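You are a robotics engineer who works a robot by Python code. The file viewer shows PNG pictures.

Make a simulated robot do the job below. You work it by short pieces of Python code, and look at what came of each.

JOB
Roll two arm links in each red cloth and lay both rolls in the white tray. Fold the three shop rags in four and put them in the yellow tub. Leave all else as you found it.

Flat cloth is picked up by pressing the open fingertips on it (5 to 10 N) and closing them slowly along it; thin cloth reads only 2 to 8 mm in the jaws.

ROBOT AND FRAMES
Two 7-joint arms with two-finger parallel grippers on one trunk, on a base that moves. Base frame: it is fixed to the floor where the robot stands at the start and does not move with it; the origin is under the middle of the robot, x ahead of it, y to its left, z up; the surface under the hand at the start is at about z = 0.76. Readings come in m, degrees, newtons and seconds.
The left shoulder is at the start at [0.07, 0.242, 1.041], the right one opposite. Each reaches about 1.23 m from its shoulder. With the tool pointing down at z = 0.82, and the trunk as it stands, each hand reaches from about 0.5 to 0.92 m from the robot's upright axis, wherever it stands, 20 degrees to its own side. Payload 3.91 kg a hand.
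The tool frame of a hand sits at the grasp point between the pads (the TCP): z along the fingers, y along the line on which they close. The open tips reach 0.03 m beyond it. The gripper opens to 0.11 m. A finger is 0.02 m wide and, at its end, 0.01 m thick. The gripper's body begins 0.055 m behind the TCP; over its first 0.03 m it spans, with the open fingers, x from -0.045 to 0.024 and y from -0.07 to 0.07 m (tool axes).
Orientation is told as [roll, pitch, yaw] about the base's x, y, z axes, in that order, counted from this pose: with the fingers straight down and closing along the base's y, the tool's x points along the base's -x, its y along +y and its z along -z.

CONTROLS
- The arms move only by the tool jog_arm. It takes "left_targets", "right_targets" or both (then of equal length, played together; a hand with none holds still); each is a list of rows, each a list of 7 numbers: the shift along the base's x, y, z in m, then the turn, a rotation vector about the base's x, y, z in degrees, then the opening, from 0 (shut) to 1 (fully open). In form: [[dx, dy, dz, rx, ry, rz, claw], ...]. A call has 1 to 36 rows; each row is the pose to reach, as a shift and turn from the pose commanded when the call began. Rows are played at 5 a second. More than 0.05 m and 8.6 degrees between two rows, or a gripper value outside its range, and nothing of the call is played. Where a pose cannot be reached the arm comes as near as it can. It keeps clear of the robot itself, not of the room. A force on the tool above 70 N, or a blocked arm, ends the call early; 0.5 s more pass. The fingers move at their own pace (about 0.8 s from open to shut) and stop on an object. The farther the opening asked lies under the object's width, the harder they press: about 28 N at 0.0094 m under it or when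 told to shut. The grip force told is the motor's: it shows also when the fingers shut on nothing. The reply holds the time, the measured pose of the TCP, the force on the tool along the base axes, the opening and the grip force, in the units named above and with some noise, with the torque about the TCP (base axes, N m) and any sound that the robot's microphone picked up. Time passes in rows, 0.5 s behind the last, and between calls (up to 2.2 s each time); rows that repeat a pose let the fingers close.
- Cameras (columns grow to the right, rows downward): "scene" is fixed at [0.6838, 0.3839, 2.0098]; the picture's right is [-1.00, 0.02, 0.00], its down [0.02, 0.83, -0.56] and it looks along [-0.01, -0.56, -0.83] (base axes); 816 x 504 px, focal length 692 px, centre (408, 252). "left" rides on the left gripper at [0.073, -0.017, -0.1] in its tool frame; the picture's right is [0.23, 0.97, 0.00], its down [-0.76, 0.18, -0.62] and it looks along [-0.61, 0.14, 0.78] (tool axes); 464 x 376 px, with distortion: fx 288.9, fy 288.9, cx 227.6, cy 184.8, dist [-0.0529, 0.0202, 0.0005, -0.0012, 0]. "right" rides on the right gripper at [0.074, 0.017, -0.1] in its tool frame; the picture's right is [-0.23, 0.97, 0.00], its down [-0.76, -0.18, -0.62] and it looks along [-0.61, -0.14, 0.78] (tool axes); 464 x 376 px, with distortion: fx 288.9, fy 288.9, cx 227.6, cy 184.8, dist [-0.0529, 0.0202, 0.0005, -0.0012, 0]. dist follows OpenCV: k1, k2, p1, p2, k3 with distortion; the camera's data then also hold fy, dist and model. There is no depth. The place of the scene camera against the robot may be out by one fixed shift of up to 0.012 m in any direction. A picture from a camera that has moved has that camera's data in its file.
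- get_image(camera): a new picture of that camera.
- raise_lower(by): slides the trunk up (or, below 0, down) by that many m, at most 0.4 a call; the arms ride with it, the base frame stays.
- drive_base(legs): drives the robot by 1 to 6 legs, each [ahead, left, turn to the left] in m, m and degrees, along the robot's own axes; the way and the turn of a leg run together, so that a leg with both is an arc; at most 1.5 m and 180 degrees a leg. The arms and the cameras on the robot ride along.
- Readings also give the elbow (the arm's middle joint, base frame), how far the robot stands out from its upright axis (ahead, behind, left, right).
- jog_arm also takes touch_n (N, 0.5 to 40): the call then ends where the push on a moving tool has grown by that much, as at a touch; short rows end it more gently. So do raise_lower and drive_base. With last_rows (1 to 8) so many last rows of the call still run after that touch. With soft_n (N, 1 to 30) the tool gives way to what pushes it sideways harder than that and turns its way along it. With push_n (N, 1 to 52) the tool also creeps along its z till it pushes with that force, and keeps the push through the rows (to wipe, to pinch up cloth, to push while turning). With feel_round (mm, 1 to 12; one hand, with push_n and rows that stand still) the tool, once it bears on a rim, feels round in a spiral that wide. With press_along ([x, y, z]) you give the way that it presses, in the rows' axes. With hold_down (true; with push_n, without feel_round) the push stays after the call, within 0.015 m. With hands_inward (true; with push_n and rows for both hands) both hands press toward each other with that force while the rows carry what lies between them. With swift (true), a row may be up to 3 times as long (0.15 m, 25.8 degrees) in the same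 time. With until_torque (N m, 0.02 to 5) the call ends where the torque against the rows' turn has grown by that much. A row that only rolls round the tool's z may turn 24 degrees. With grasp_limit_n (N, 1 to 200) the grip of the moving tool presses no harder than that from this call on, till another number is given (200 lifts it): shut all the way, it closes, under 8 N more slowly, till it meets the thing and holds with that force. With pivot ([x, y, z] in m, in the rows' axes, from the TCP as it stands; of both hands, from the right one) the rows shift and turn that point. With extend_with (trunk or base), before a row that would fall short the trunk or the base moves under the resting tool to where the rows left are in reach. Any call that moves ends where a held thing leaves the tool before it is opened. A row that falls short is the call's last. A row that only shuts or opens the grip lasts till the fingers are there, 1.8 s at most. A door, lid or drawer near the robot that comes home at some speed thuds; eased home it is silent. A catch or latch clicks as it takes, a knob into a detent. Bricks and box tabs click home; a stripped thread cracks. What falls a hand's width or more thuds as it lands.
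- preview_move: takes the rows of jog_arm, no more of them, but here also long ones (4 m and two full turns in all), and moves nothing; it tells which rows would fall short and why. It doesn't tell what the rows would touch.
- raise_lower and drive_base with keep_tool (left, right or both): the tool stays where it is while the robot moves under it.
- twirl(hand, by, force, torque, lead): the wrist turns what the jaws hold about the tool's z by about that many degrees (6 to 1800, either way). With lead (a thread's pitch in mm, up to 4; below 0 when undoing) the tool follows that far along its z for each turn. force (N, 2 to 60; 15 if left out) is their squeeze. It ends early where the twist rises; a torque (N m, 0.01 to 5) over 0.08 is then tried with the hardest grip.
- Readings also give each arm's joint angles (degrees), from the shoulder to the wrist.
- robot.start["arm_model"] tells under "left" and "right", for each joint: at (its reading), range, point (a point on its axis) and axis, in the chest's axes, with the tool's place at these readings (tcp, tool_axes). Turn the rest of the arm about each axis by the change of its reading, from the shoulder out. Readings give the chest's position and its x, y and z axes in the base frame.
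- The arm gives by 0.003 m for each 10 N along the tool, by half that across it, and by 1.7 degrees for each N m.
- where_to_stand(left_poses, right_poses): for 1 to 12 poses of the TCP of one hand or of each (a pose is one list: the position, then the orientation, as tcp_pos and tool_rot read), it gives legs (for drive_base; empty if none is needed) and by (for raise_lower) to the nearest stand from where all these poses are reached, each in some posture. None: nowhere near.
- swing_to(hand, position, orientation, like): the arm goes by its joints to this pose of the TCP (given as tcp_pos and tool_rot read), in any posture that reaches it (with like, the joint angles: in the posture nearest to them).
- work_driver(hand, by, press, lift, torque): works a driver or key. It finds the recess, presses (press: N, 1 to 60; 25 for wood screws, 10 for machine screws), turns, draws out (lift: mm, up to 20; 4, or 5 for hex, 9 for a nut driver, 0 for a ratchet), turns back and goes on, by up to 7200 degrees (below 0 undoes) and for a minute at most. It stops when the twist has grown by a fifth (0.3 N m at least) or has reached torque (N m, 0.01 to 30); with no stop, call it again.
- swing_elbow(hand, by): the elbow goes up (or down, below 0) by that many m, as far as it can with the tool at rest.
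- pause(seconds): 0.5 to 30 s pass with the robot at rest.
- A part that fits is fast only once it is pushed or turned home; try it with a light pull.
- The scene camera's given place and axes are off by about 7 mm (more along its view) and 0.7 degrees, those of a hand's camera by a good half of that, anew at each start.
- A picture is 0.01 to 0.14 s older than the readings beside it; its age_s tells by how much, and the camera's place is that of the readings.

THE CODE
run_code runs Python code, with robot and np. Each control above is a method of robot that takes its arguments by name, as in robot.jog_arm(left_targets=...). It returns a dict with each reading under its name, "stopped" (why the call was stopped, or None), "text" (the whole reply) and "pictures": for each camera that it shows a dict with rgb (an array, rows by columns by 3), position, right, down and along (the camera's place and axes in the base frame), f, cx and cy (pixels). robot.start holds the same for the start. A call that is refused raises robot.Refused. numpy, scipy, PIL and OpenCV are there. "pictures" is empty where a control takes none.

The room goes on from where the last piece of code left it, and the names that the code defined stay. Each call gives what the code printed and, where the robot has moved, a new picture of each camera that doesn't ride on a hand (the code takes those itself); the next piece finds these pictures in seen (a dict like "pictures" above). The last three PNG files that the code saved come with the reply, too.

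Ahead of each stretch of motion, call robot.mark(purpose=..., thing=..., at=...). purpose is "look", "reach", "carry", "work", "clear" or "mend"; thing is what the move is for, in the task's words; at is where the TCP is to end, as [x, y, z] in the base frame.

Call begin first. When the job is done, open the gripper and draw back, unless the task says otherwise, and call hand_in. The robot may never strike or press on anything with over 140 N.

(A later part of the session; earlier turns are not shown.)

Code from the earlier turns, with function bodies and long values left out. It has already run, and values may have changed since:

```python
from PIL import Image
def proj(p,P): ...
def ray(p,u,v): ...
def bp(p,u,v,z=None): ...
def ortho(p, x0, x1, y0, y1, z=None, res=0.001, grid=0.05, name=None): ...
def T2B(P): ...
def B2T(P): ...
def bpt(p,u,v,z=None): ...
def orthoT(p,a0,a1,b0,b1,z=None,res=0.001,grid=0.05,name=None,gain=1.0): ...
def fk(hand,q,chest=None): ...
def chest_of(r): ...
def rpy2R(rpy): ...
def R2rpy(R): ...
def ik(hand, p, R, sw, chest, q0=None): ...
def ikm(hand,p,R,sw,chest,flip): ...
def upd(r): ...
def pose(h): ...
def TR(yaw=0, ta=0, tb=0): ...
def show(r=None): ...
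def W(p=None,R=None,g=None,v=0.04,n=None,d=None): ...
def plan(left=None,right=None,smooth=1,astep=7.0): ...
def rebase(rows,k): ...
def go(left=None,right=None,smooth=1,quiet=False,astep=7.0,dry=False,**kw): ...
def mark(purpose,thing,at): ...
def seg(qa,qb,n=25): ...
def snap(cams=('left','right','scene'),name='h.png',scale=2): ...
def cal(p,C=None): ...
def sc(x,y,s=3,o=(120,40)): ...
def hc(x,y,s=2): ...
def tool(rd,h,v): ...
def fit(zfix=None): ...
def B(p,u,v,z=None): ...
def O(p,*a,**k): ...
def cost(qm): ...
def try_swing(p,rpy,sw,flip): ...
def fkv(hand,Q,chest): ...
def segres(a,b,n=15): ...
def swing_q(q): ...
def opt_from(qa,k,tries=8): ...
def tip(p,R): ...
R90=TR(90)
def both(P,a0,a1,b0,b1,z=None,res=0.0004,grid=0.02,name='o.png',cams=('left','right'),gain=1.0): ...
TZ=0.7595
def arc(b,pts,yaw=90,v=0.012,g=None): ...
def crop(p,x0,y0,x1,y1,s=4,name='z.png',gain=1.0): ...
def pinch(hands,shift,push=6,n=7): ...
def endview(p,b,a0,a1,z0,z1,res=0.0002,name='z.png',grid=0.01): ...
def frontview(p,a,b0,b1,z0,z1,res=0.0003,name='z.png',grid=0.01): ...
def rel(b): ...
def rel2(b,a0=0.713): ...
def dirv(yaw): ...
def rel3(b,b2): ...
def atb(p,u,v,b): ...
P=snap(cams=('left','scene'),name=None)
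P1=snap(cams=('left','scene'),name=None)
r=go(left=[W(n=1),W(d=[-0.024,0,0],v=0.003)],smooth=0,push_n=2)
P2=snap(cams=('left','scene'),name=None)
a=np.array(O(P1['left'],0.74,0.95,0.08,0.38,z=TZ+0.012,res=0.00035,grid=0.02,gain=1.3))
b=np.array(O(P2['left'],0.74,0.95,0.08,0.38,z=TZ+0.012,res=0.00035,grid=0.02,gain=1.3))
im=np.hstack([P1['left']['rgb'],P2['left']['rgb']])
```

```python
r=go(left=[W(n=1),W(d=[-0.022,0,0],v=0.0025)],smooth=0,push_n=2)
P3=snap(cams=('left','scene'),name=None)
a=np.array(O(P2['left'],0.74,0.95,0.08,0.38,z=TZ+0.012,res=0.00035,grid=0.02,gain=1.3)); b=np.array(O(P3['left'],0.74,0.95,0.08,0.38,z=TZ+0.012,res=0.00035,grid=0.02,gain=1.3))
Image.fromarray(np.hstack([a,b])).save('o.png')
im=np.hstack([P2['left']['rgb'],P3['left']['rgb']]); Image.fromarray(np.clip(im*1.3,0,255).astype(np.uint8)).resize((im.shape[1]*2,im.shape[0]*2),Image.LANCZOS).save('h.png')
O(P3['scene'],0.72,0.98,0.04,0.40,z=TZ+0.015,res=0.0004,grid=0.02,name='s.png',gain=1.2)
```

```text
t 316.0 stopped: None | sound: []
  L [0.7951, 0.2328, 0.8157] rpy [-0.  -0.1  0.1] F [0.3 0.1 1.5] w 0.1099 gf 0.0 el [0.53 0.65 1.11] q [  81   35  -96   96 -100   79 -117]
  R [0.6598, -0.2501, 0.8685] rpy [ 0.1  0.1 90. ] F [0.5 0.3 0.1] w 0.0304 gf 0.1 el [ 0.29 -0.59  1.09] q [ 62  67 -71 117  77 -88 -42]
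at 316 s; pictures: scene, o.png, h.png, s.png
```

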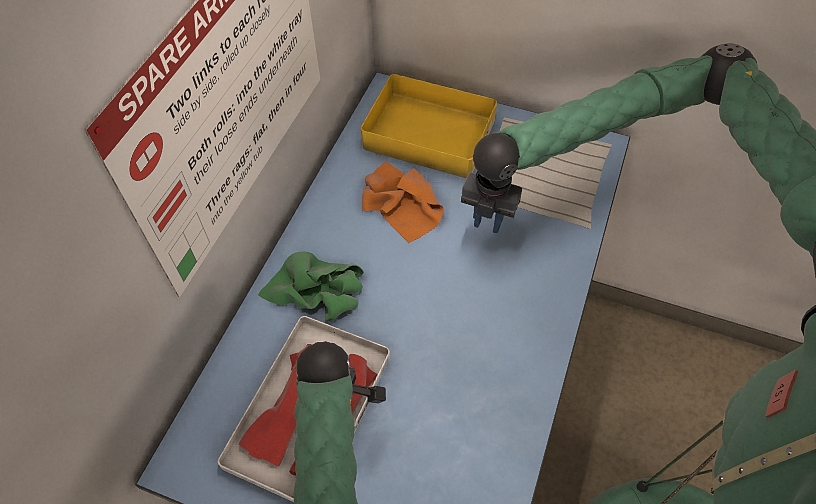

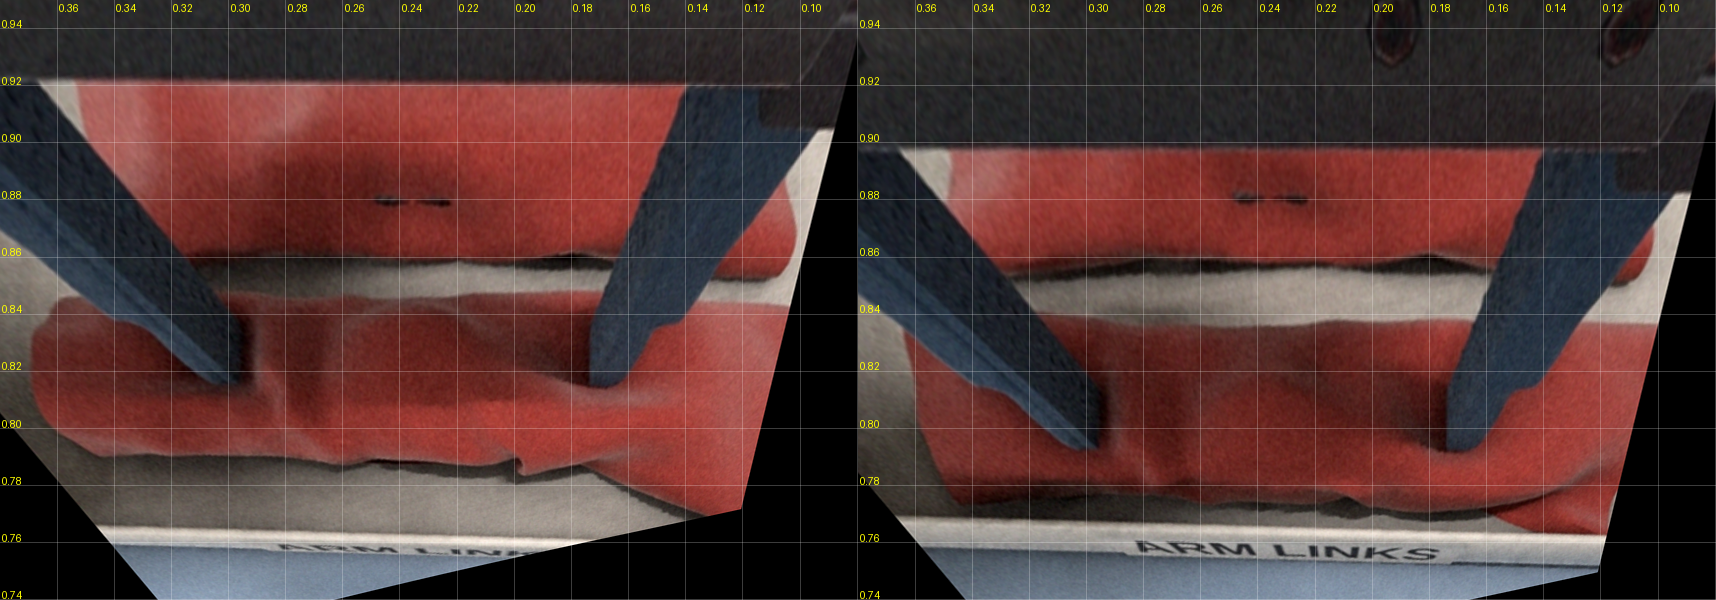

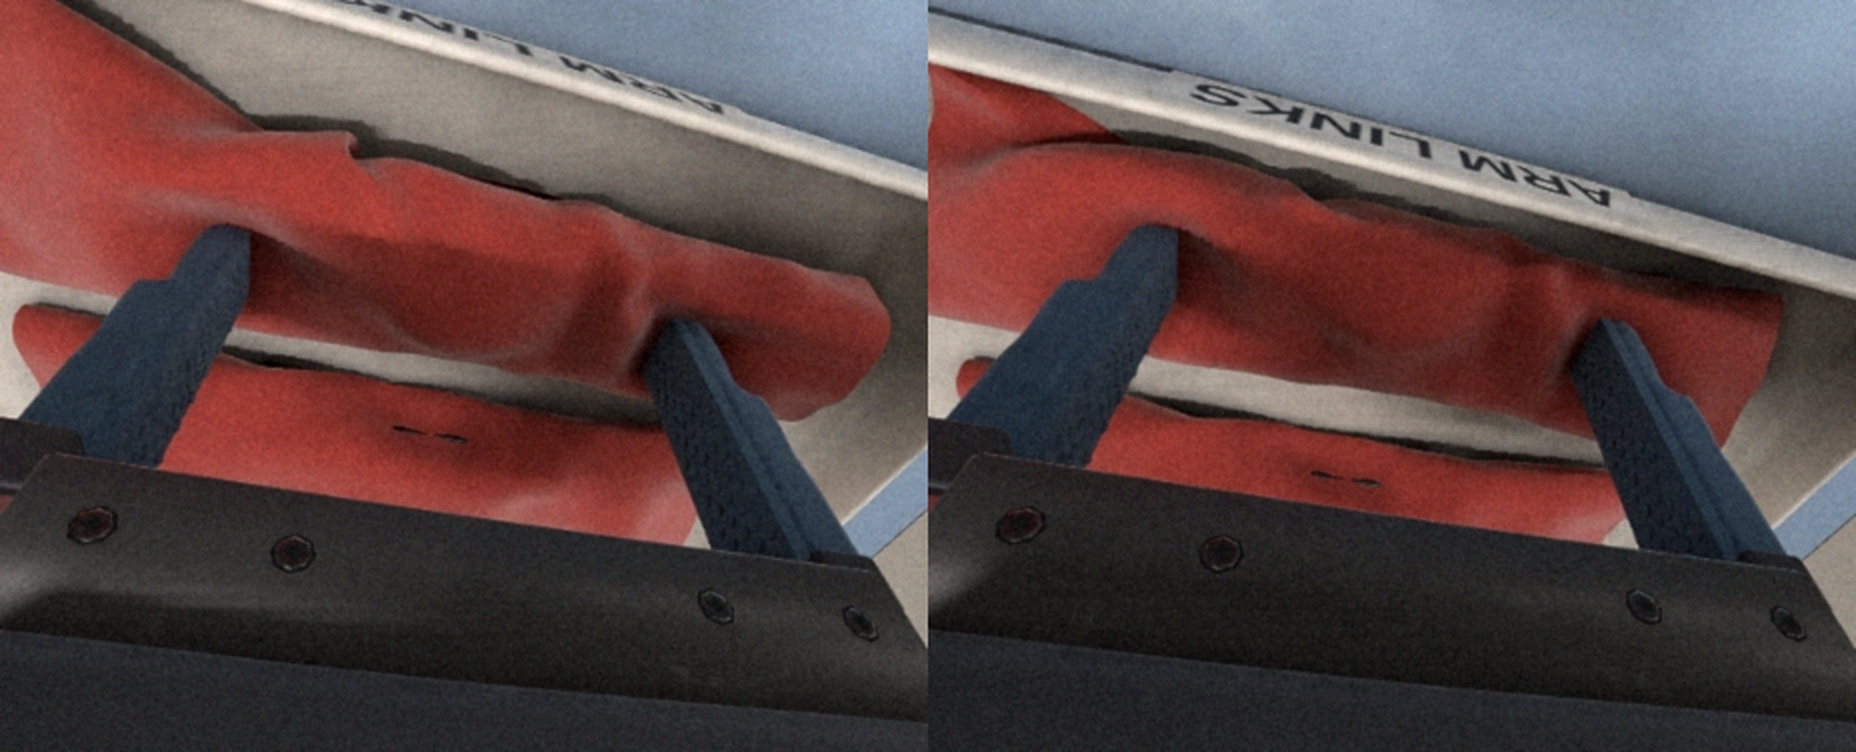

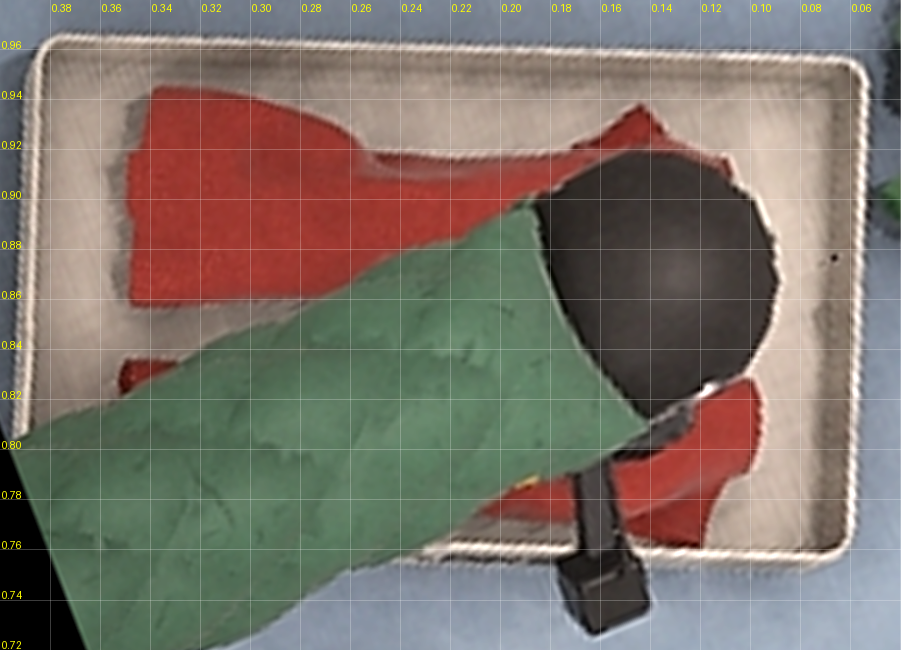

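```python
mark('mend','roll 1: lay it anew with its end drawn under',[0.889,0.233,0.795])
r=go(left=[W([0.798,0.233,0.85],TR(5),v=0.02),W([0.889,0.233,0.85],R90,g=0.064,v=0.02)],astep=8)
P=snap(cams=('left','scene'),name=None)
O(P['left'],0.74,0.98,0.10,0.40,z=TZ+0.015,res=0.0003,grid=0.02,name='o.png',gain=1.3)
O(P['scene'],0.72,0.98,0.04,0.40,z=TZ+0.015,res=0.0003,grid=0.02,name='s.png',gain=1.2)
```

```text
t 319.4 stopped: None | sound: []
  L [0.8885, 0.233, 0.8487] rpy [-0.1  0.1 90.1] F [-0.6  0.1  0.1] w 0.064 gf 0.0 el [0.55 0.61 1.11] q [ 80  30 -91  82 -98  83 -37]
  R [0.6598, -0.2501, 0.8684] rpy [ 0.1  0.1 90. ] F [0.6 0.3 0. ] w 0.0304 gf 0.0 el [ 0.29 -0.59  1.09] q [ 62  67 -71 117  77 -88 -42]
at 319 s; pictures: scene, o.png, s.png
```

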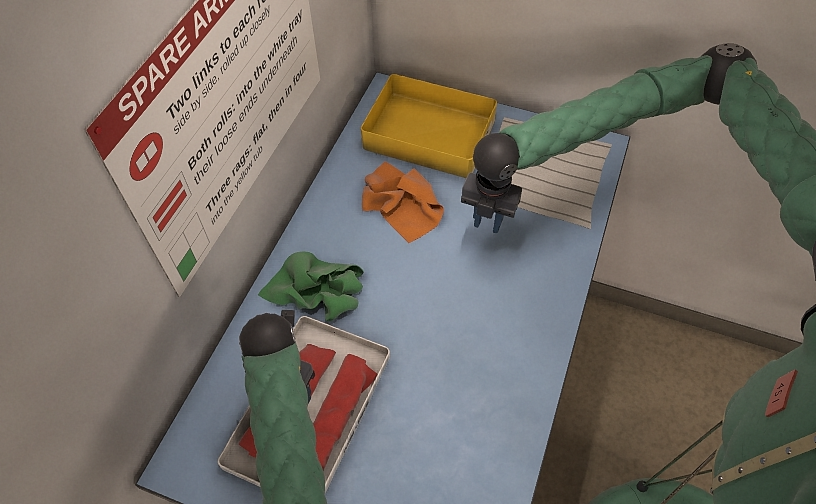

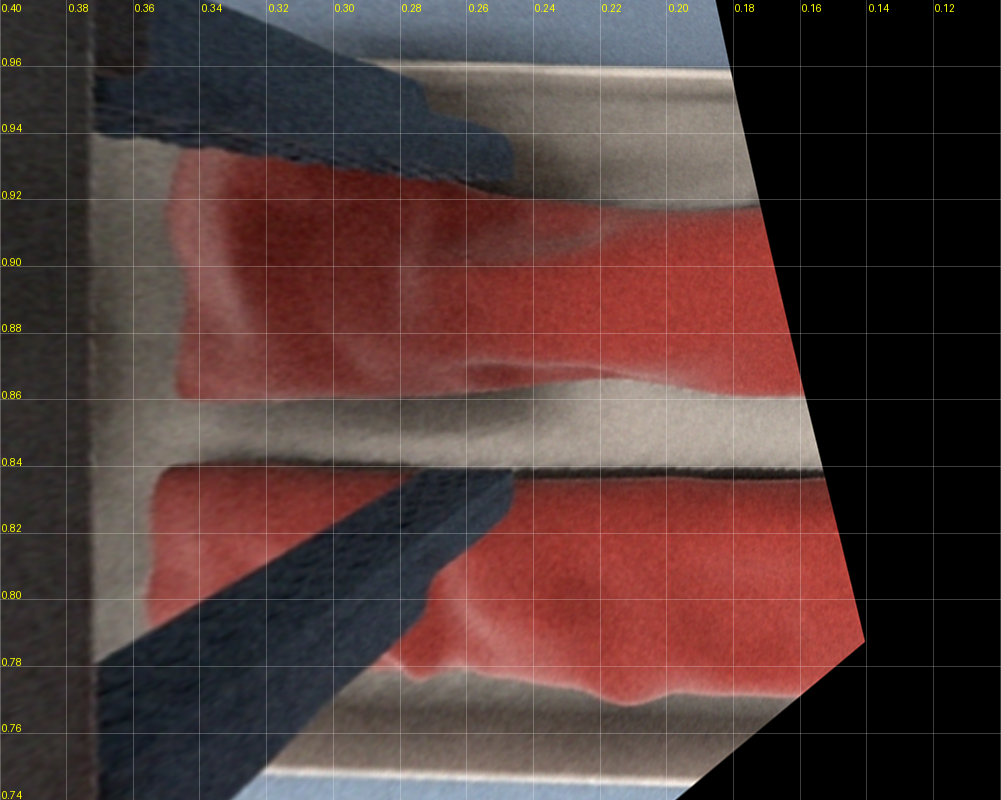

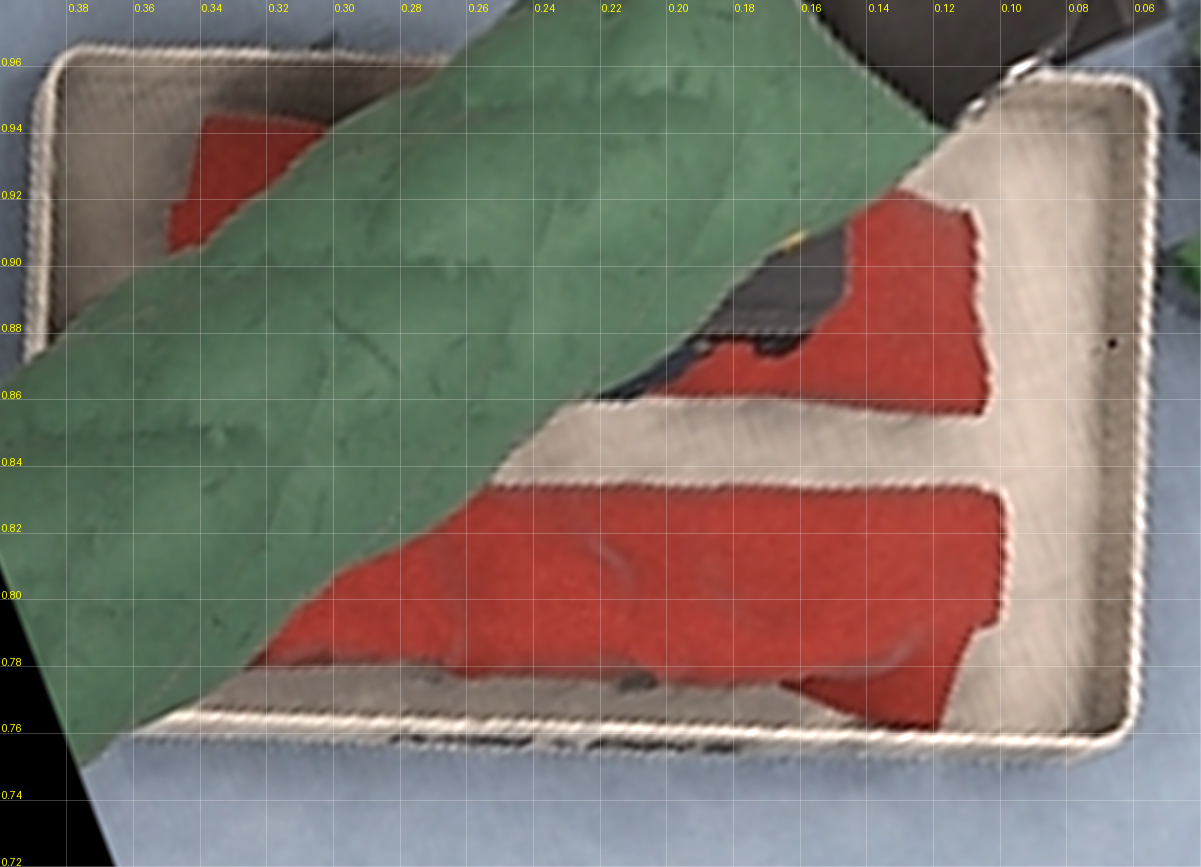

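```python
r=go(left=[W([0.891,0.233,0.815],v=0.02)],quiet=True,smooth=0)
r=go(left=[W([0.891,0.233,0.7925],v=0.005)],smooth=0,touch_n=2.5)
Pa=snap(cams=('left',),name=None)
if B2T(r['left_tcp_pos'])[2]<0.800:
    r=go(left=[W(d=[0,0,0.001],g=0.0,n=7),W(n=2)],smooth=0,grasp_limit_n=12)
Pb=snap(cams=('left',),name=None)
im=np.hstack([Pa['left']['rgb'],Pb['left']['rgb']]); Image.fromarray(np.clip(im*1.4,0,255).astype(np.uint8)).resize((im.shape[1]*2,im.shape[0]*2),Image.LANCZOS).save('h.png')
print(B2T(r['left_torque']))
```

```text
t 322.1 stopped: stopped in row 5 (left hand): the force on the tool changed by as much as was asked; the commanded pose now lies on the row's line, as far along as the tool got | sound: []
  L [0.891, 0.234, 0.7958] rpy [-0.1 -0.1 90. ] F [-0.5  0.4  0.2] w 0.064 gf 0.0 el [0.55 0.6  1.08] q [  78   29  -92   80 -100   80  -38]
  R [0.6598, -0.2501, 0.8684] rpy [ 0.1  0.1 90. ] F [0.6 0.3 0.2] w 0.0304 gf 0.1 el [ 0.29 -0.59  1.09] q [ 62  67 -71 117  77 -88 -42]
t 330.9 stopped: None | sound: []
  L [0.8914, 0.2336, 0.7959] rpy [ 0.   0.2 90. ] F [-0.4  0.  -0.1] w 0.0185 gf 11.2 el [0.55 0.6  1.08] q [  77   29  -92   80 -100   80  -38]
  R [0.6599, -0.2501, 0.8685] rpy [ 0.1  0.1 90. ] F [0.7 0.4 0. ] w 0.0304 gf 0.1 el [ 0.29 -0.59  1.09] q [ 62  67 -71 117  77 -88 -42]
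[-0.007 -0.035  0.   ]
at 331 s; pictures: scene, h.png
```

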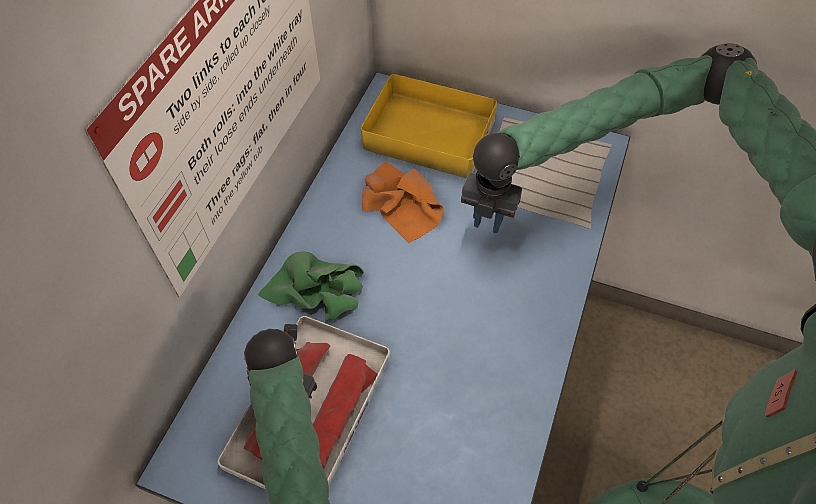

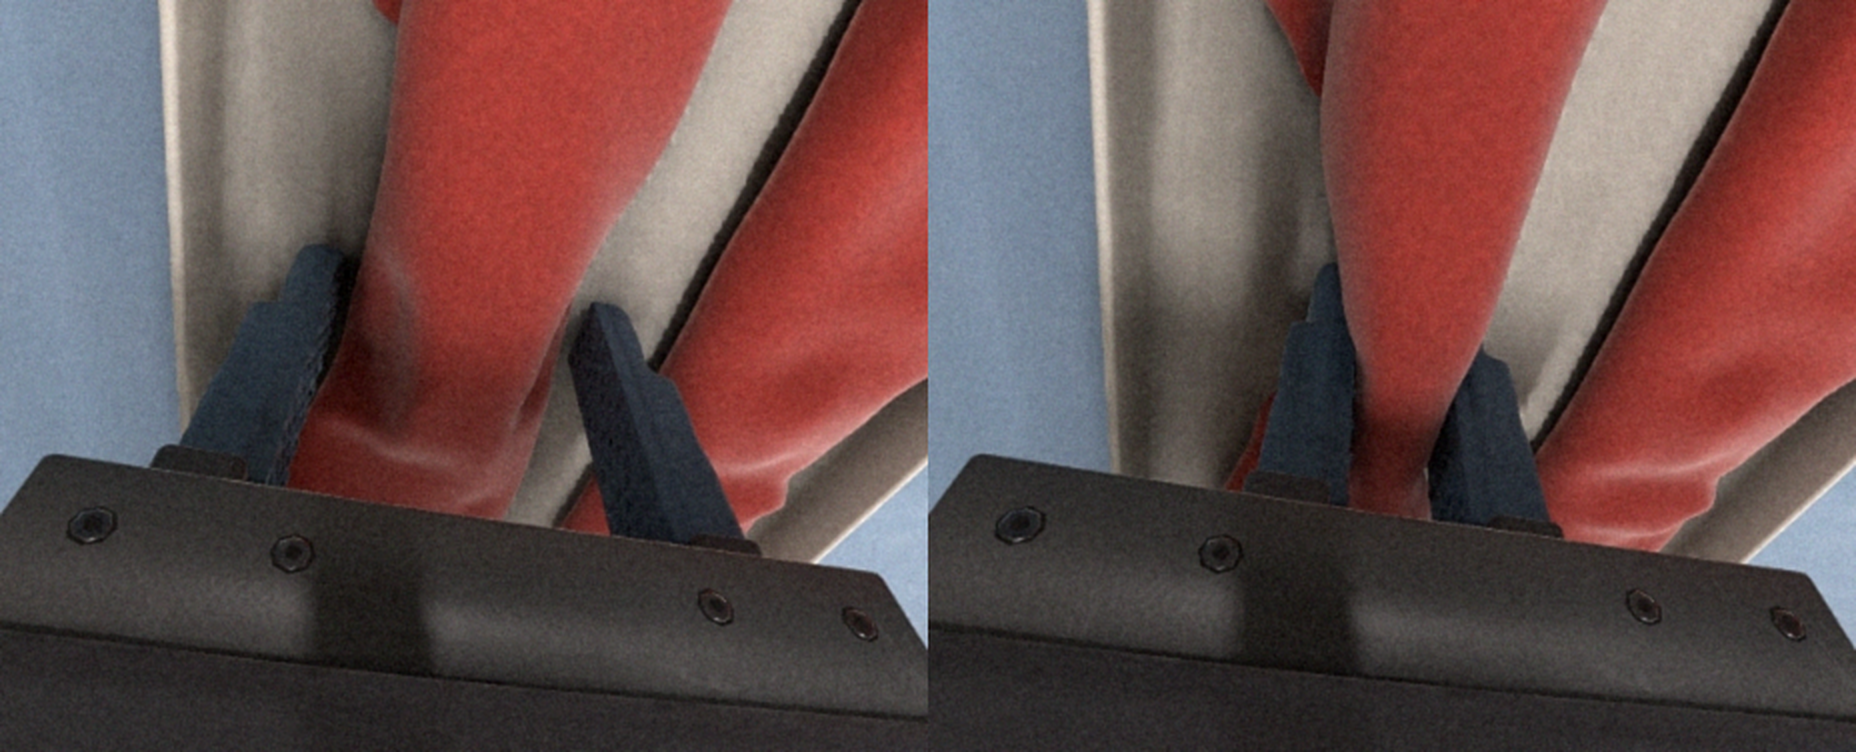

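```python
r=go(left=[W(d=[0,0,0.012],v=0.004),W(d=[-0.006,0,0.03],v=0.012),W([0.865,0.233,0.885],v=0.015),W(n=2)],grasp_limit_n=16)
print(B2T(r['left_torque']))
P=snap(cams=('left','scene'),name='h.png')
crop(P['scene'],210,310,400,504,5,'z.png',1.2)
```

```text
t 333.8 stopped: None | sound: []
  L [0.8645, 0.233, 0.8848] rpy [ 0.   0.1 90. ] F [-0.4  0.3 -0.6] w 0.0185 gf 16.1 el [0.54 0.63 1.12] q [ 82  32 -90  87 -97  85 -34]
  R [0.6598, -0.25, 0.8684] rpy [ 0.1  0.1 90. ] F [0.7 0.4 0.1] w 0.0304 gf 0.0 el [ 0.29 -0.59  1.09] q [ 62  67 -71 117  77 -88 -42]
[-0.035 -0.046  0.   ]
at 334 s; pictures: scene, h.png, z.png
```

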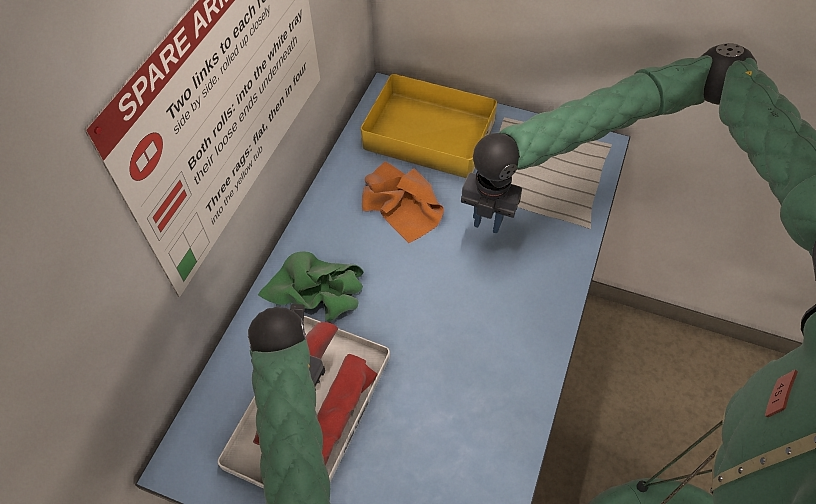

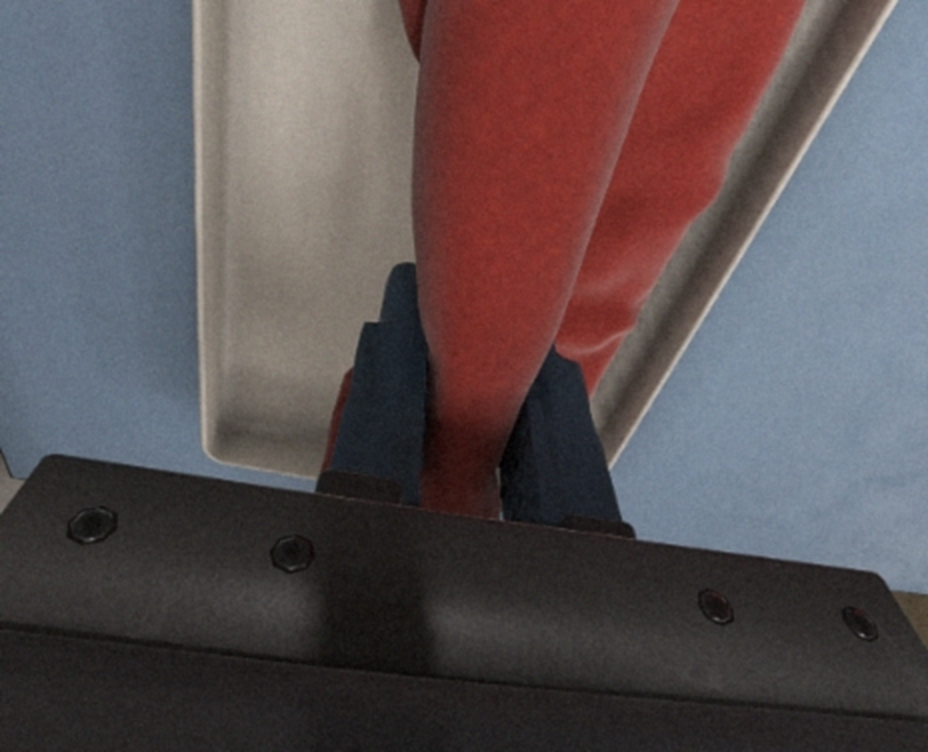

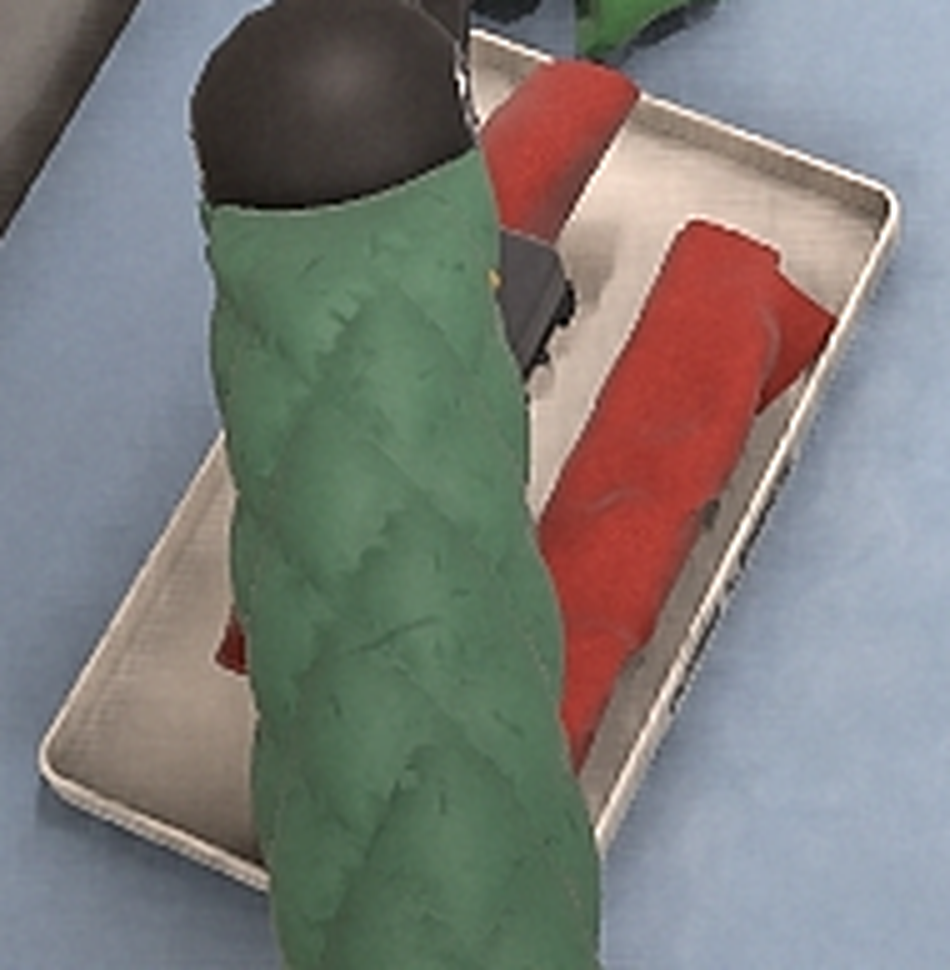

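```python
Rt=TR(90,-30)
r=go(left=[W(tip([0.78,0.233,TZ+0.10],TR(90,-15)),TR(90,-15),v=0.025),W(tip([0.715,0.233,TZ+0.088],Rt),Rt,v=0.02),W(n=1)])
P=snap(cams=('left','scene'),name='h.png')
crop(P['scene'],270,320,440,504,6,'z.png',1.2)
```

```text
t 335.8 stopped: None | sound: []
  L [0.7302, 0.2334, 0.874] rpy [30.   0.1 90. ] F [ 0.3 -0.1 -0.4] w 0.0185 gf 16.1 el [0.53 0.64 1.1 ] q [ 78  34 -89  92 -75 100 -30]
  R [0.6598, -0.2501, 0.8684] rpy [ 0.1  0.1 90. ] F [0.6 0.3 0.1] w 0.0304 gf 0.0 el [ 0.29 -0.59  1.09] q [ 62  67 -71 117  77 -88 -42]
at 336 s; pictures: scene, h.png, z.png
```

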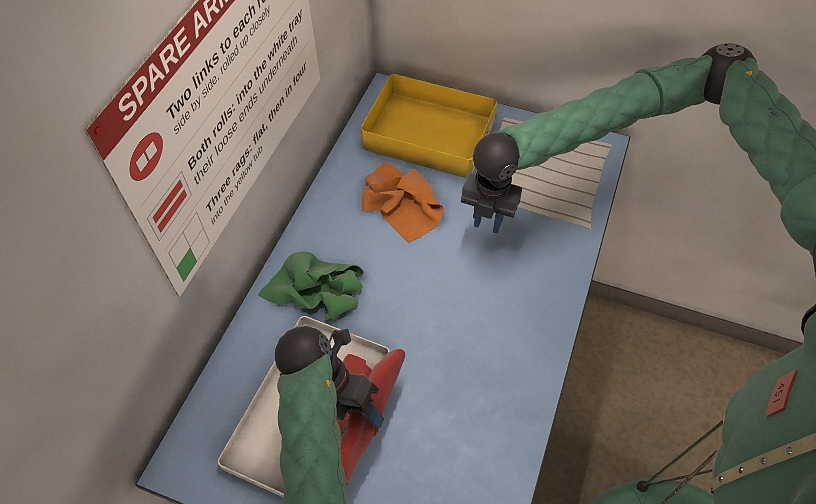

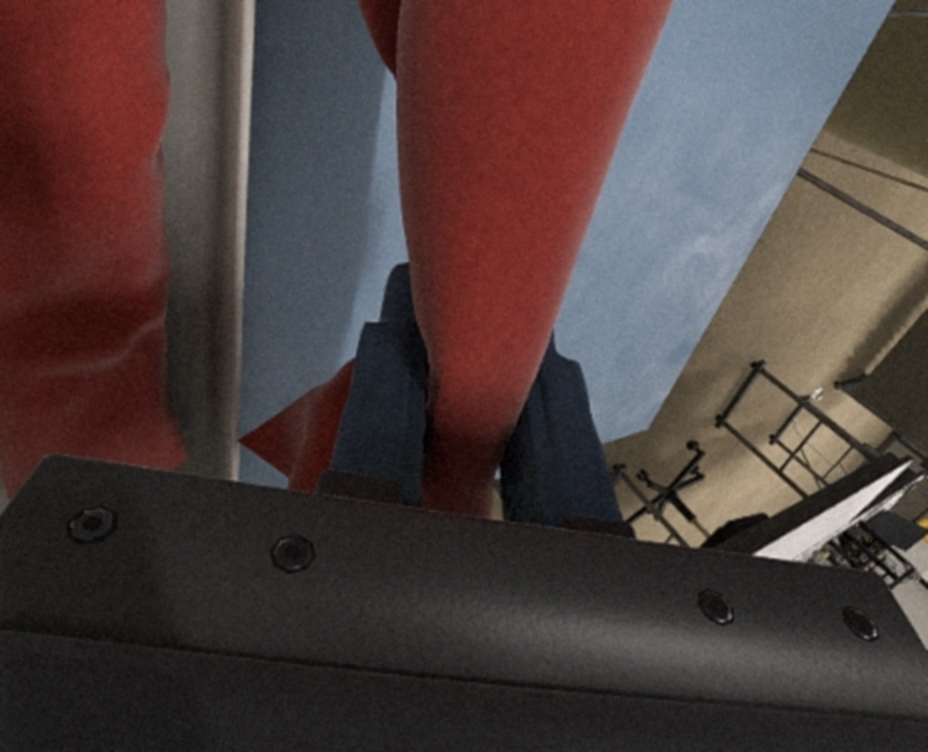

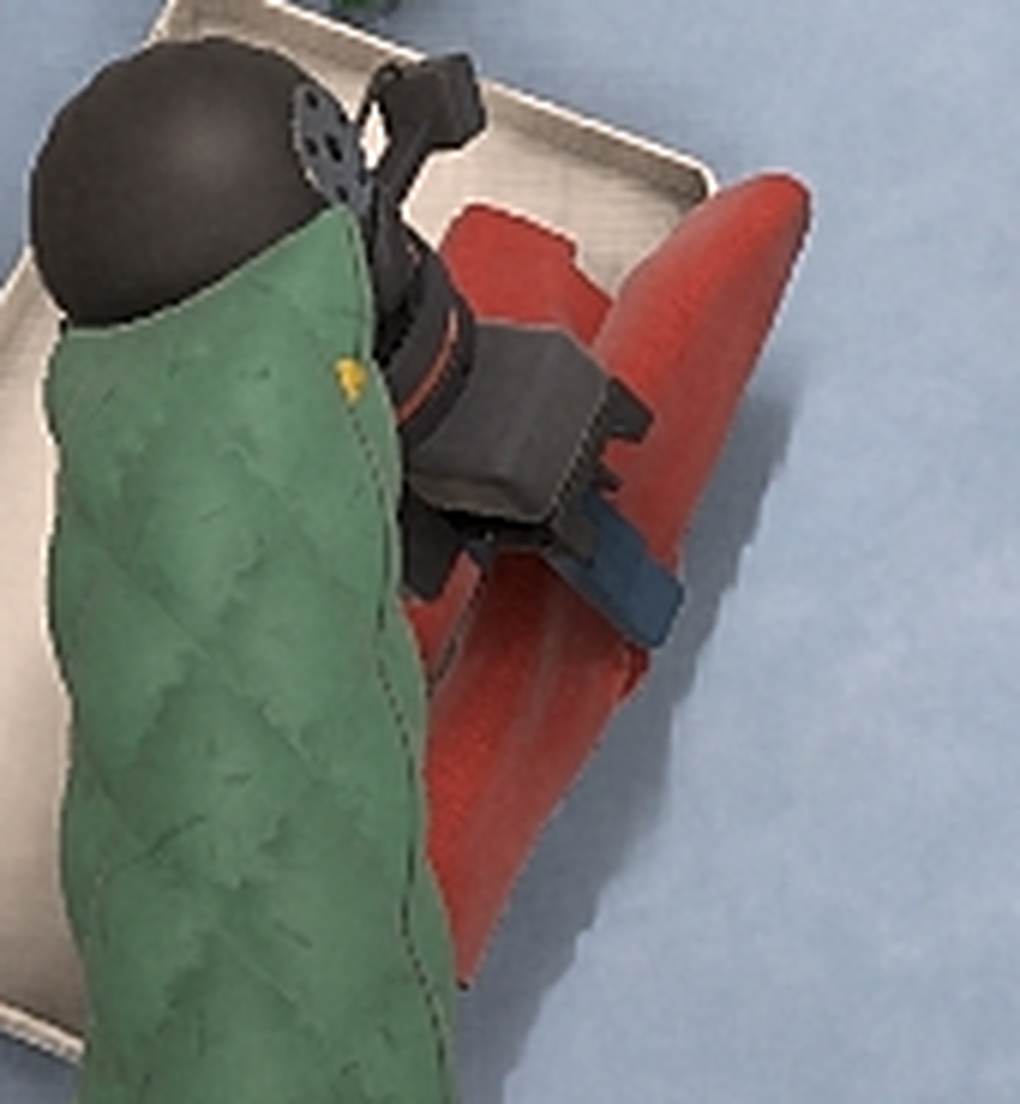

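```python
print('left corner',[atb(P['left'],*hc(240,440),b).round(4) for b in (0.32,0.33,0.34,0.35,0.36)])
print('edge at finger',[atb(P['left'],*hc(352,362),b).round(4) for b in (0.27,0.28,0.29,0.30,0.31)])
o=B2T(np.array(cal(P['left'])['position'])); print(o-[0,0,TZ])
for xy in [(360,2),(392,72)]:
    q=np.array(B(P['left'],*hc(*xy),TZ)); 
    if len(q)==2: q=np.r_[q,TZ]
    print(xy,[np.round(o+(TZ+z-o[2])/(q[2]-o[2])*(q-o)-[0,0,TZ],3) for z in (0.04,0.06,0.08)])
O(P['scene'],0.62,0.86,0.02,0.42,z=TZ+0.09,res=0.0003,grid=0.02,name='s.png',gain=1.3)
O(P['left'],0.62,0.86,0.02,0.42,z=TZ,res=0.0003,grid=0.02,name='o.png',gain=1.6)
```

```text
left corner [array([0.761, 0.32 , 0.037]), array([0.759, 0.33 , 0.028]), array([0.757, 0.34 , 0.019]), array([0.755, 0.35 , 0.01 ]), array([0.752, 0.36 , 0.001])]
edge at finger [array([0.732, 0.27 , 0.06 ]), array([0.726, 0.28 , 0.049]), array([0.72 , 0.29 , 0.038]), array([0.715, 0.3  , 0.027]), array([0.709, 0.31 , 0.016])]
[0.797 0.153 0.19 ]
(360, 2) [array([0.733, 0.174, 0.04 ]), array([0.741, 0.171, 0.06 ]), array([0.75 , 0.168, 0.08 ])]
(392, 72) [array([0.722, 0.189, 0.04 ]), array([0.732, 0.184, 0.06 ]), array([0.742, 0.179, 0.08 ])]
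at 336 s; pictures: s.png, o.png
```

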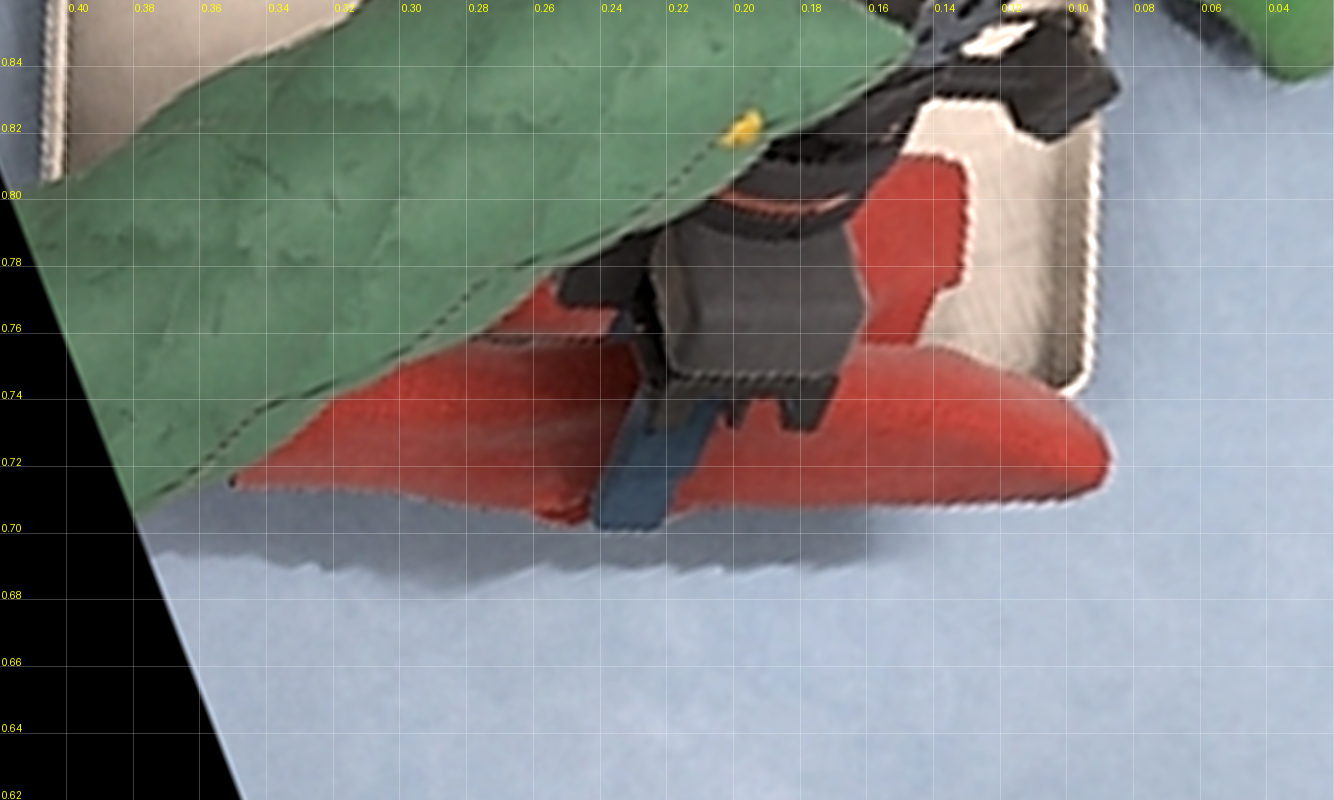

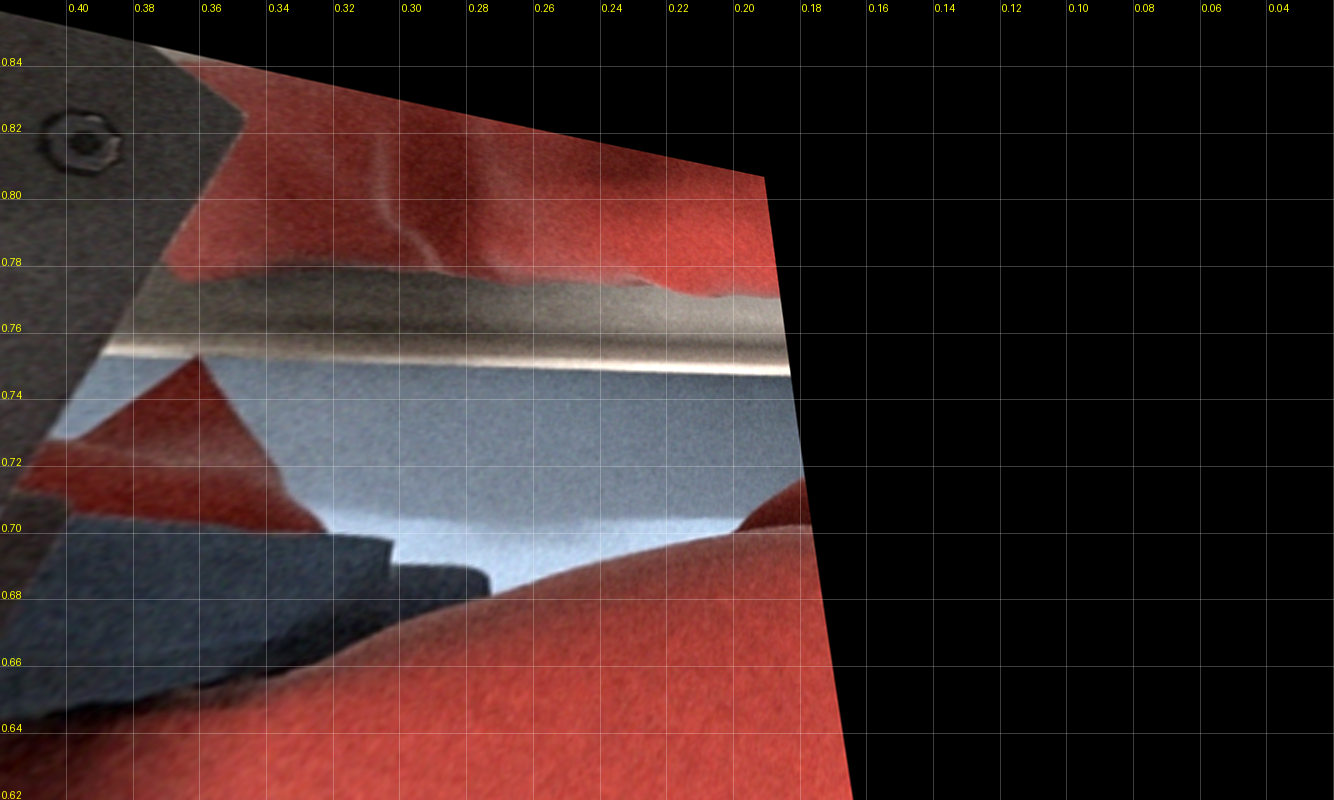

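```python
pts=[(0.695,0.074),(0.697,0.054),(0.72,0.047),(0.76,0.046),(0.80,0.050)]
r=go(left=[W(tip([a,0.233,TZ+z],Rt),Rt,v=0.012) for a,z in pts],smooth=1)
P=snap(cams=('left','scene'),name='h.png')
crop(P['scene'],250,320,440,504,6,'z.png',1.2)
O(P['scene'],0.68,0.90,0.04,0.40,z=TZ+0.03,res=0.0003,grid=0.02,name='s.png',gain=1.3)
```

```text
t 339.6 stopped: None | sound: []
  L [0.8152, 0.2335, 0.8356] rpy [29.9 -0.2 90. ] F [-0.2 -0.2 -0.5] w 0.0185 gf 16.9 el [0.55 0.59 1.08] q [ 77  27 -89  77 -78 102 -39]
  R [0.6598, -0.25, 0.8685] rpy [ 0.1  0.1 90. ] F [0.7 0.4 0.1] w 0.0304 gf 0.1 el [ 0.29 -0.59  1.09] q [ 62  67 -71 117  77 -88 -42]
at 340 s; pictures: scene, h.png, z.png, s.png
```

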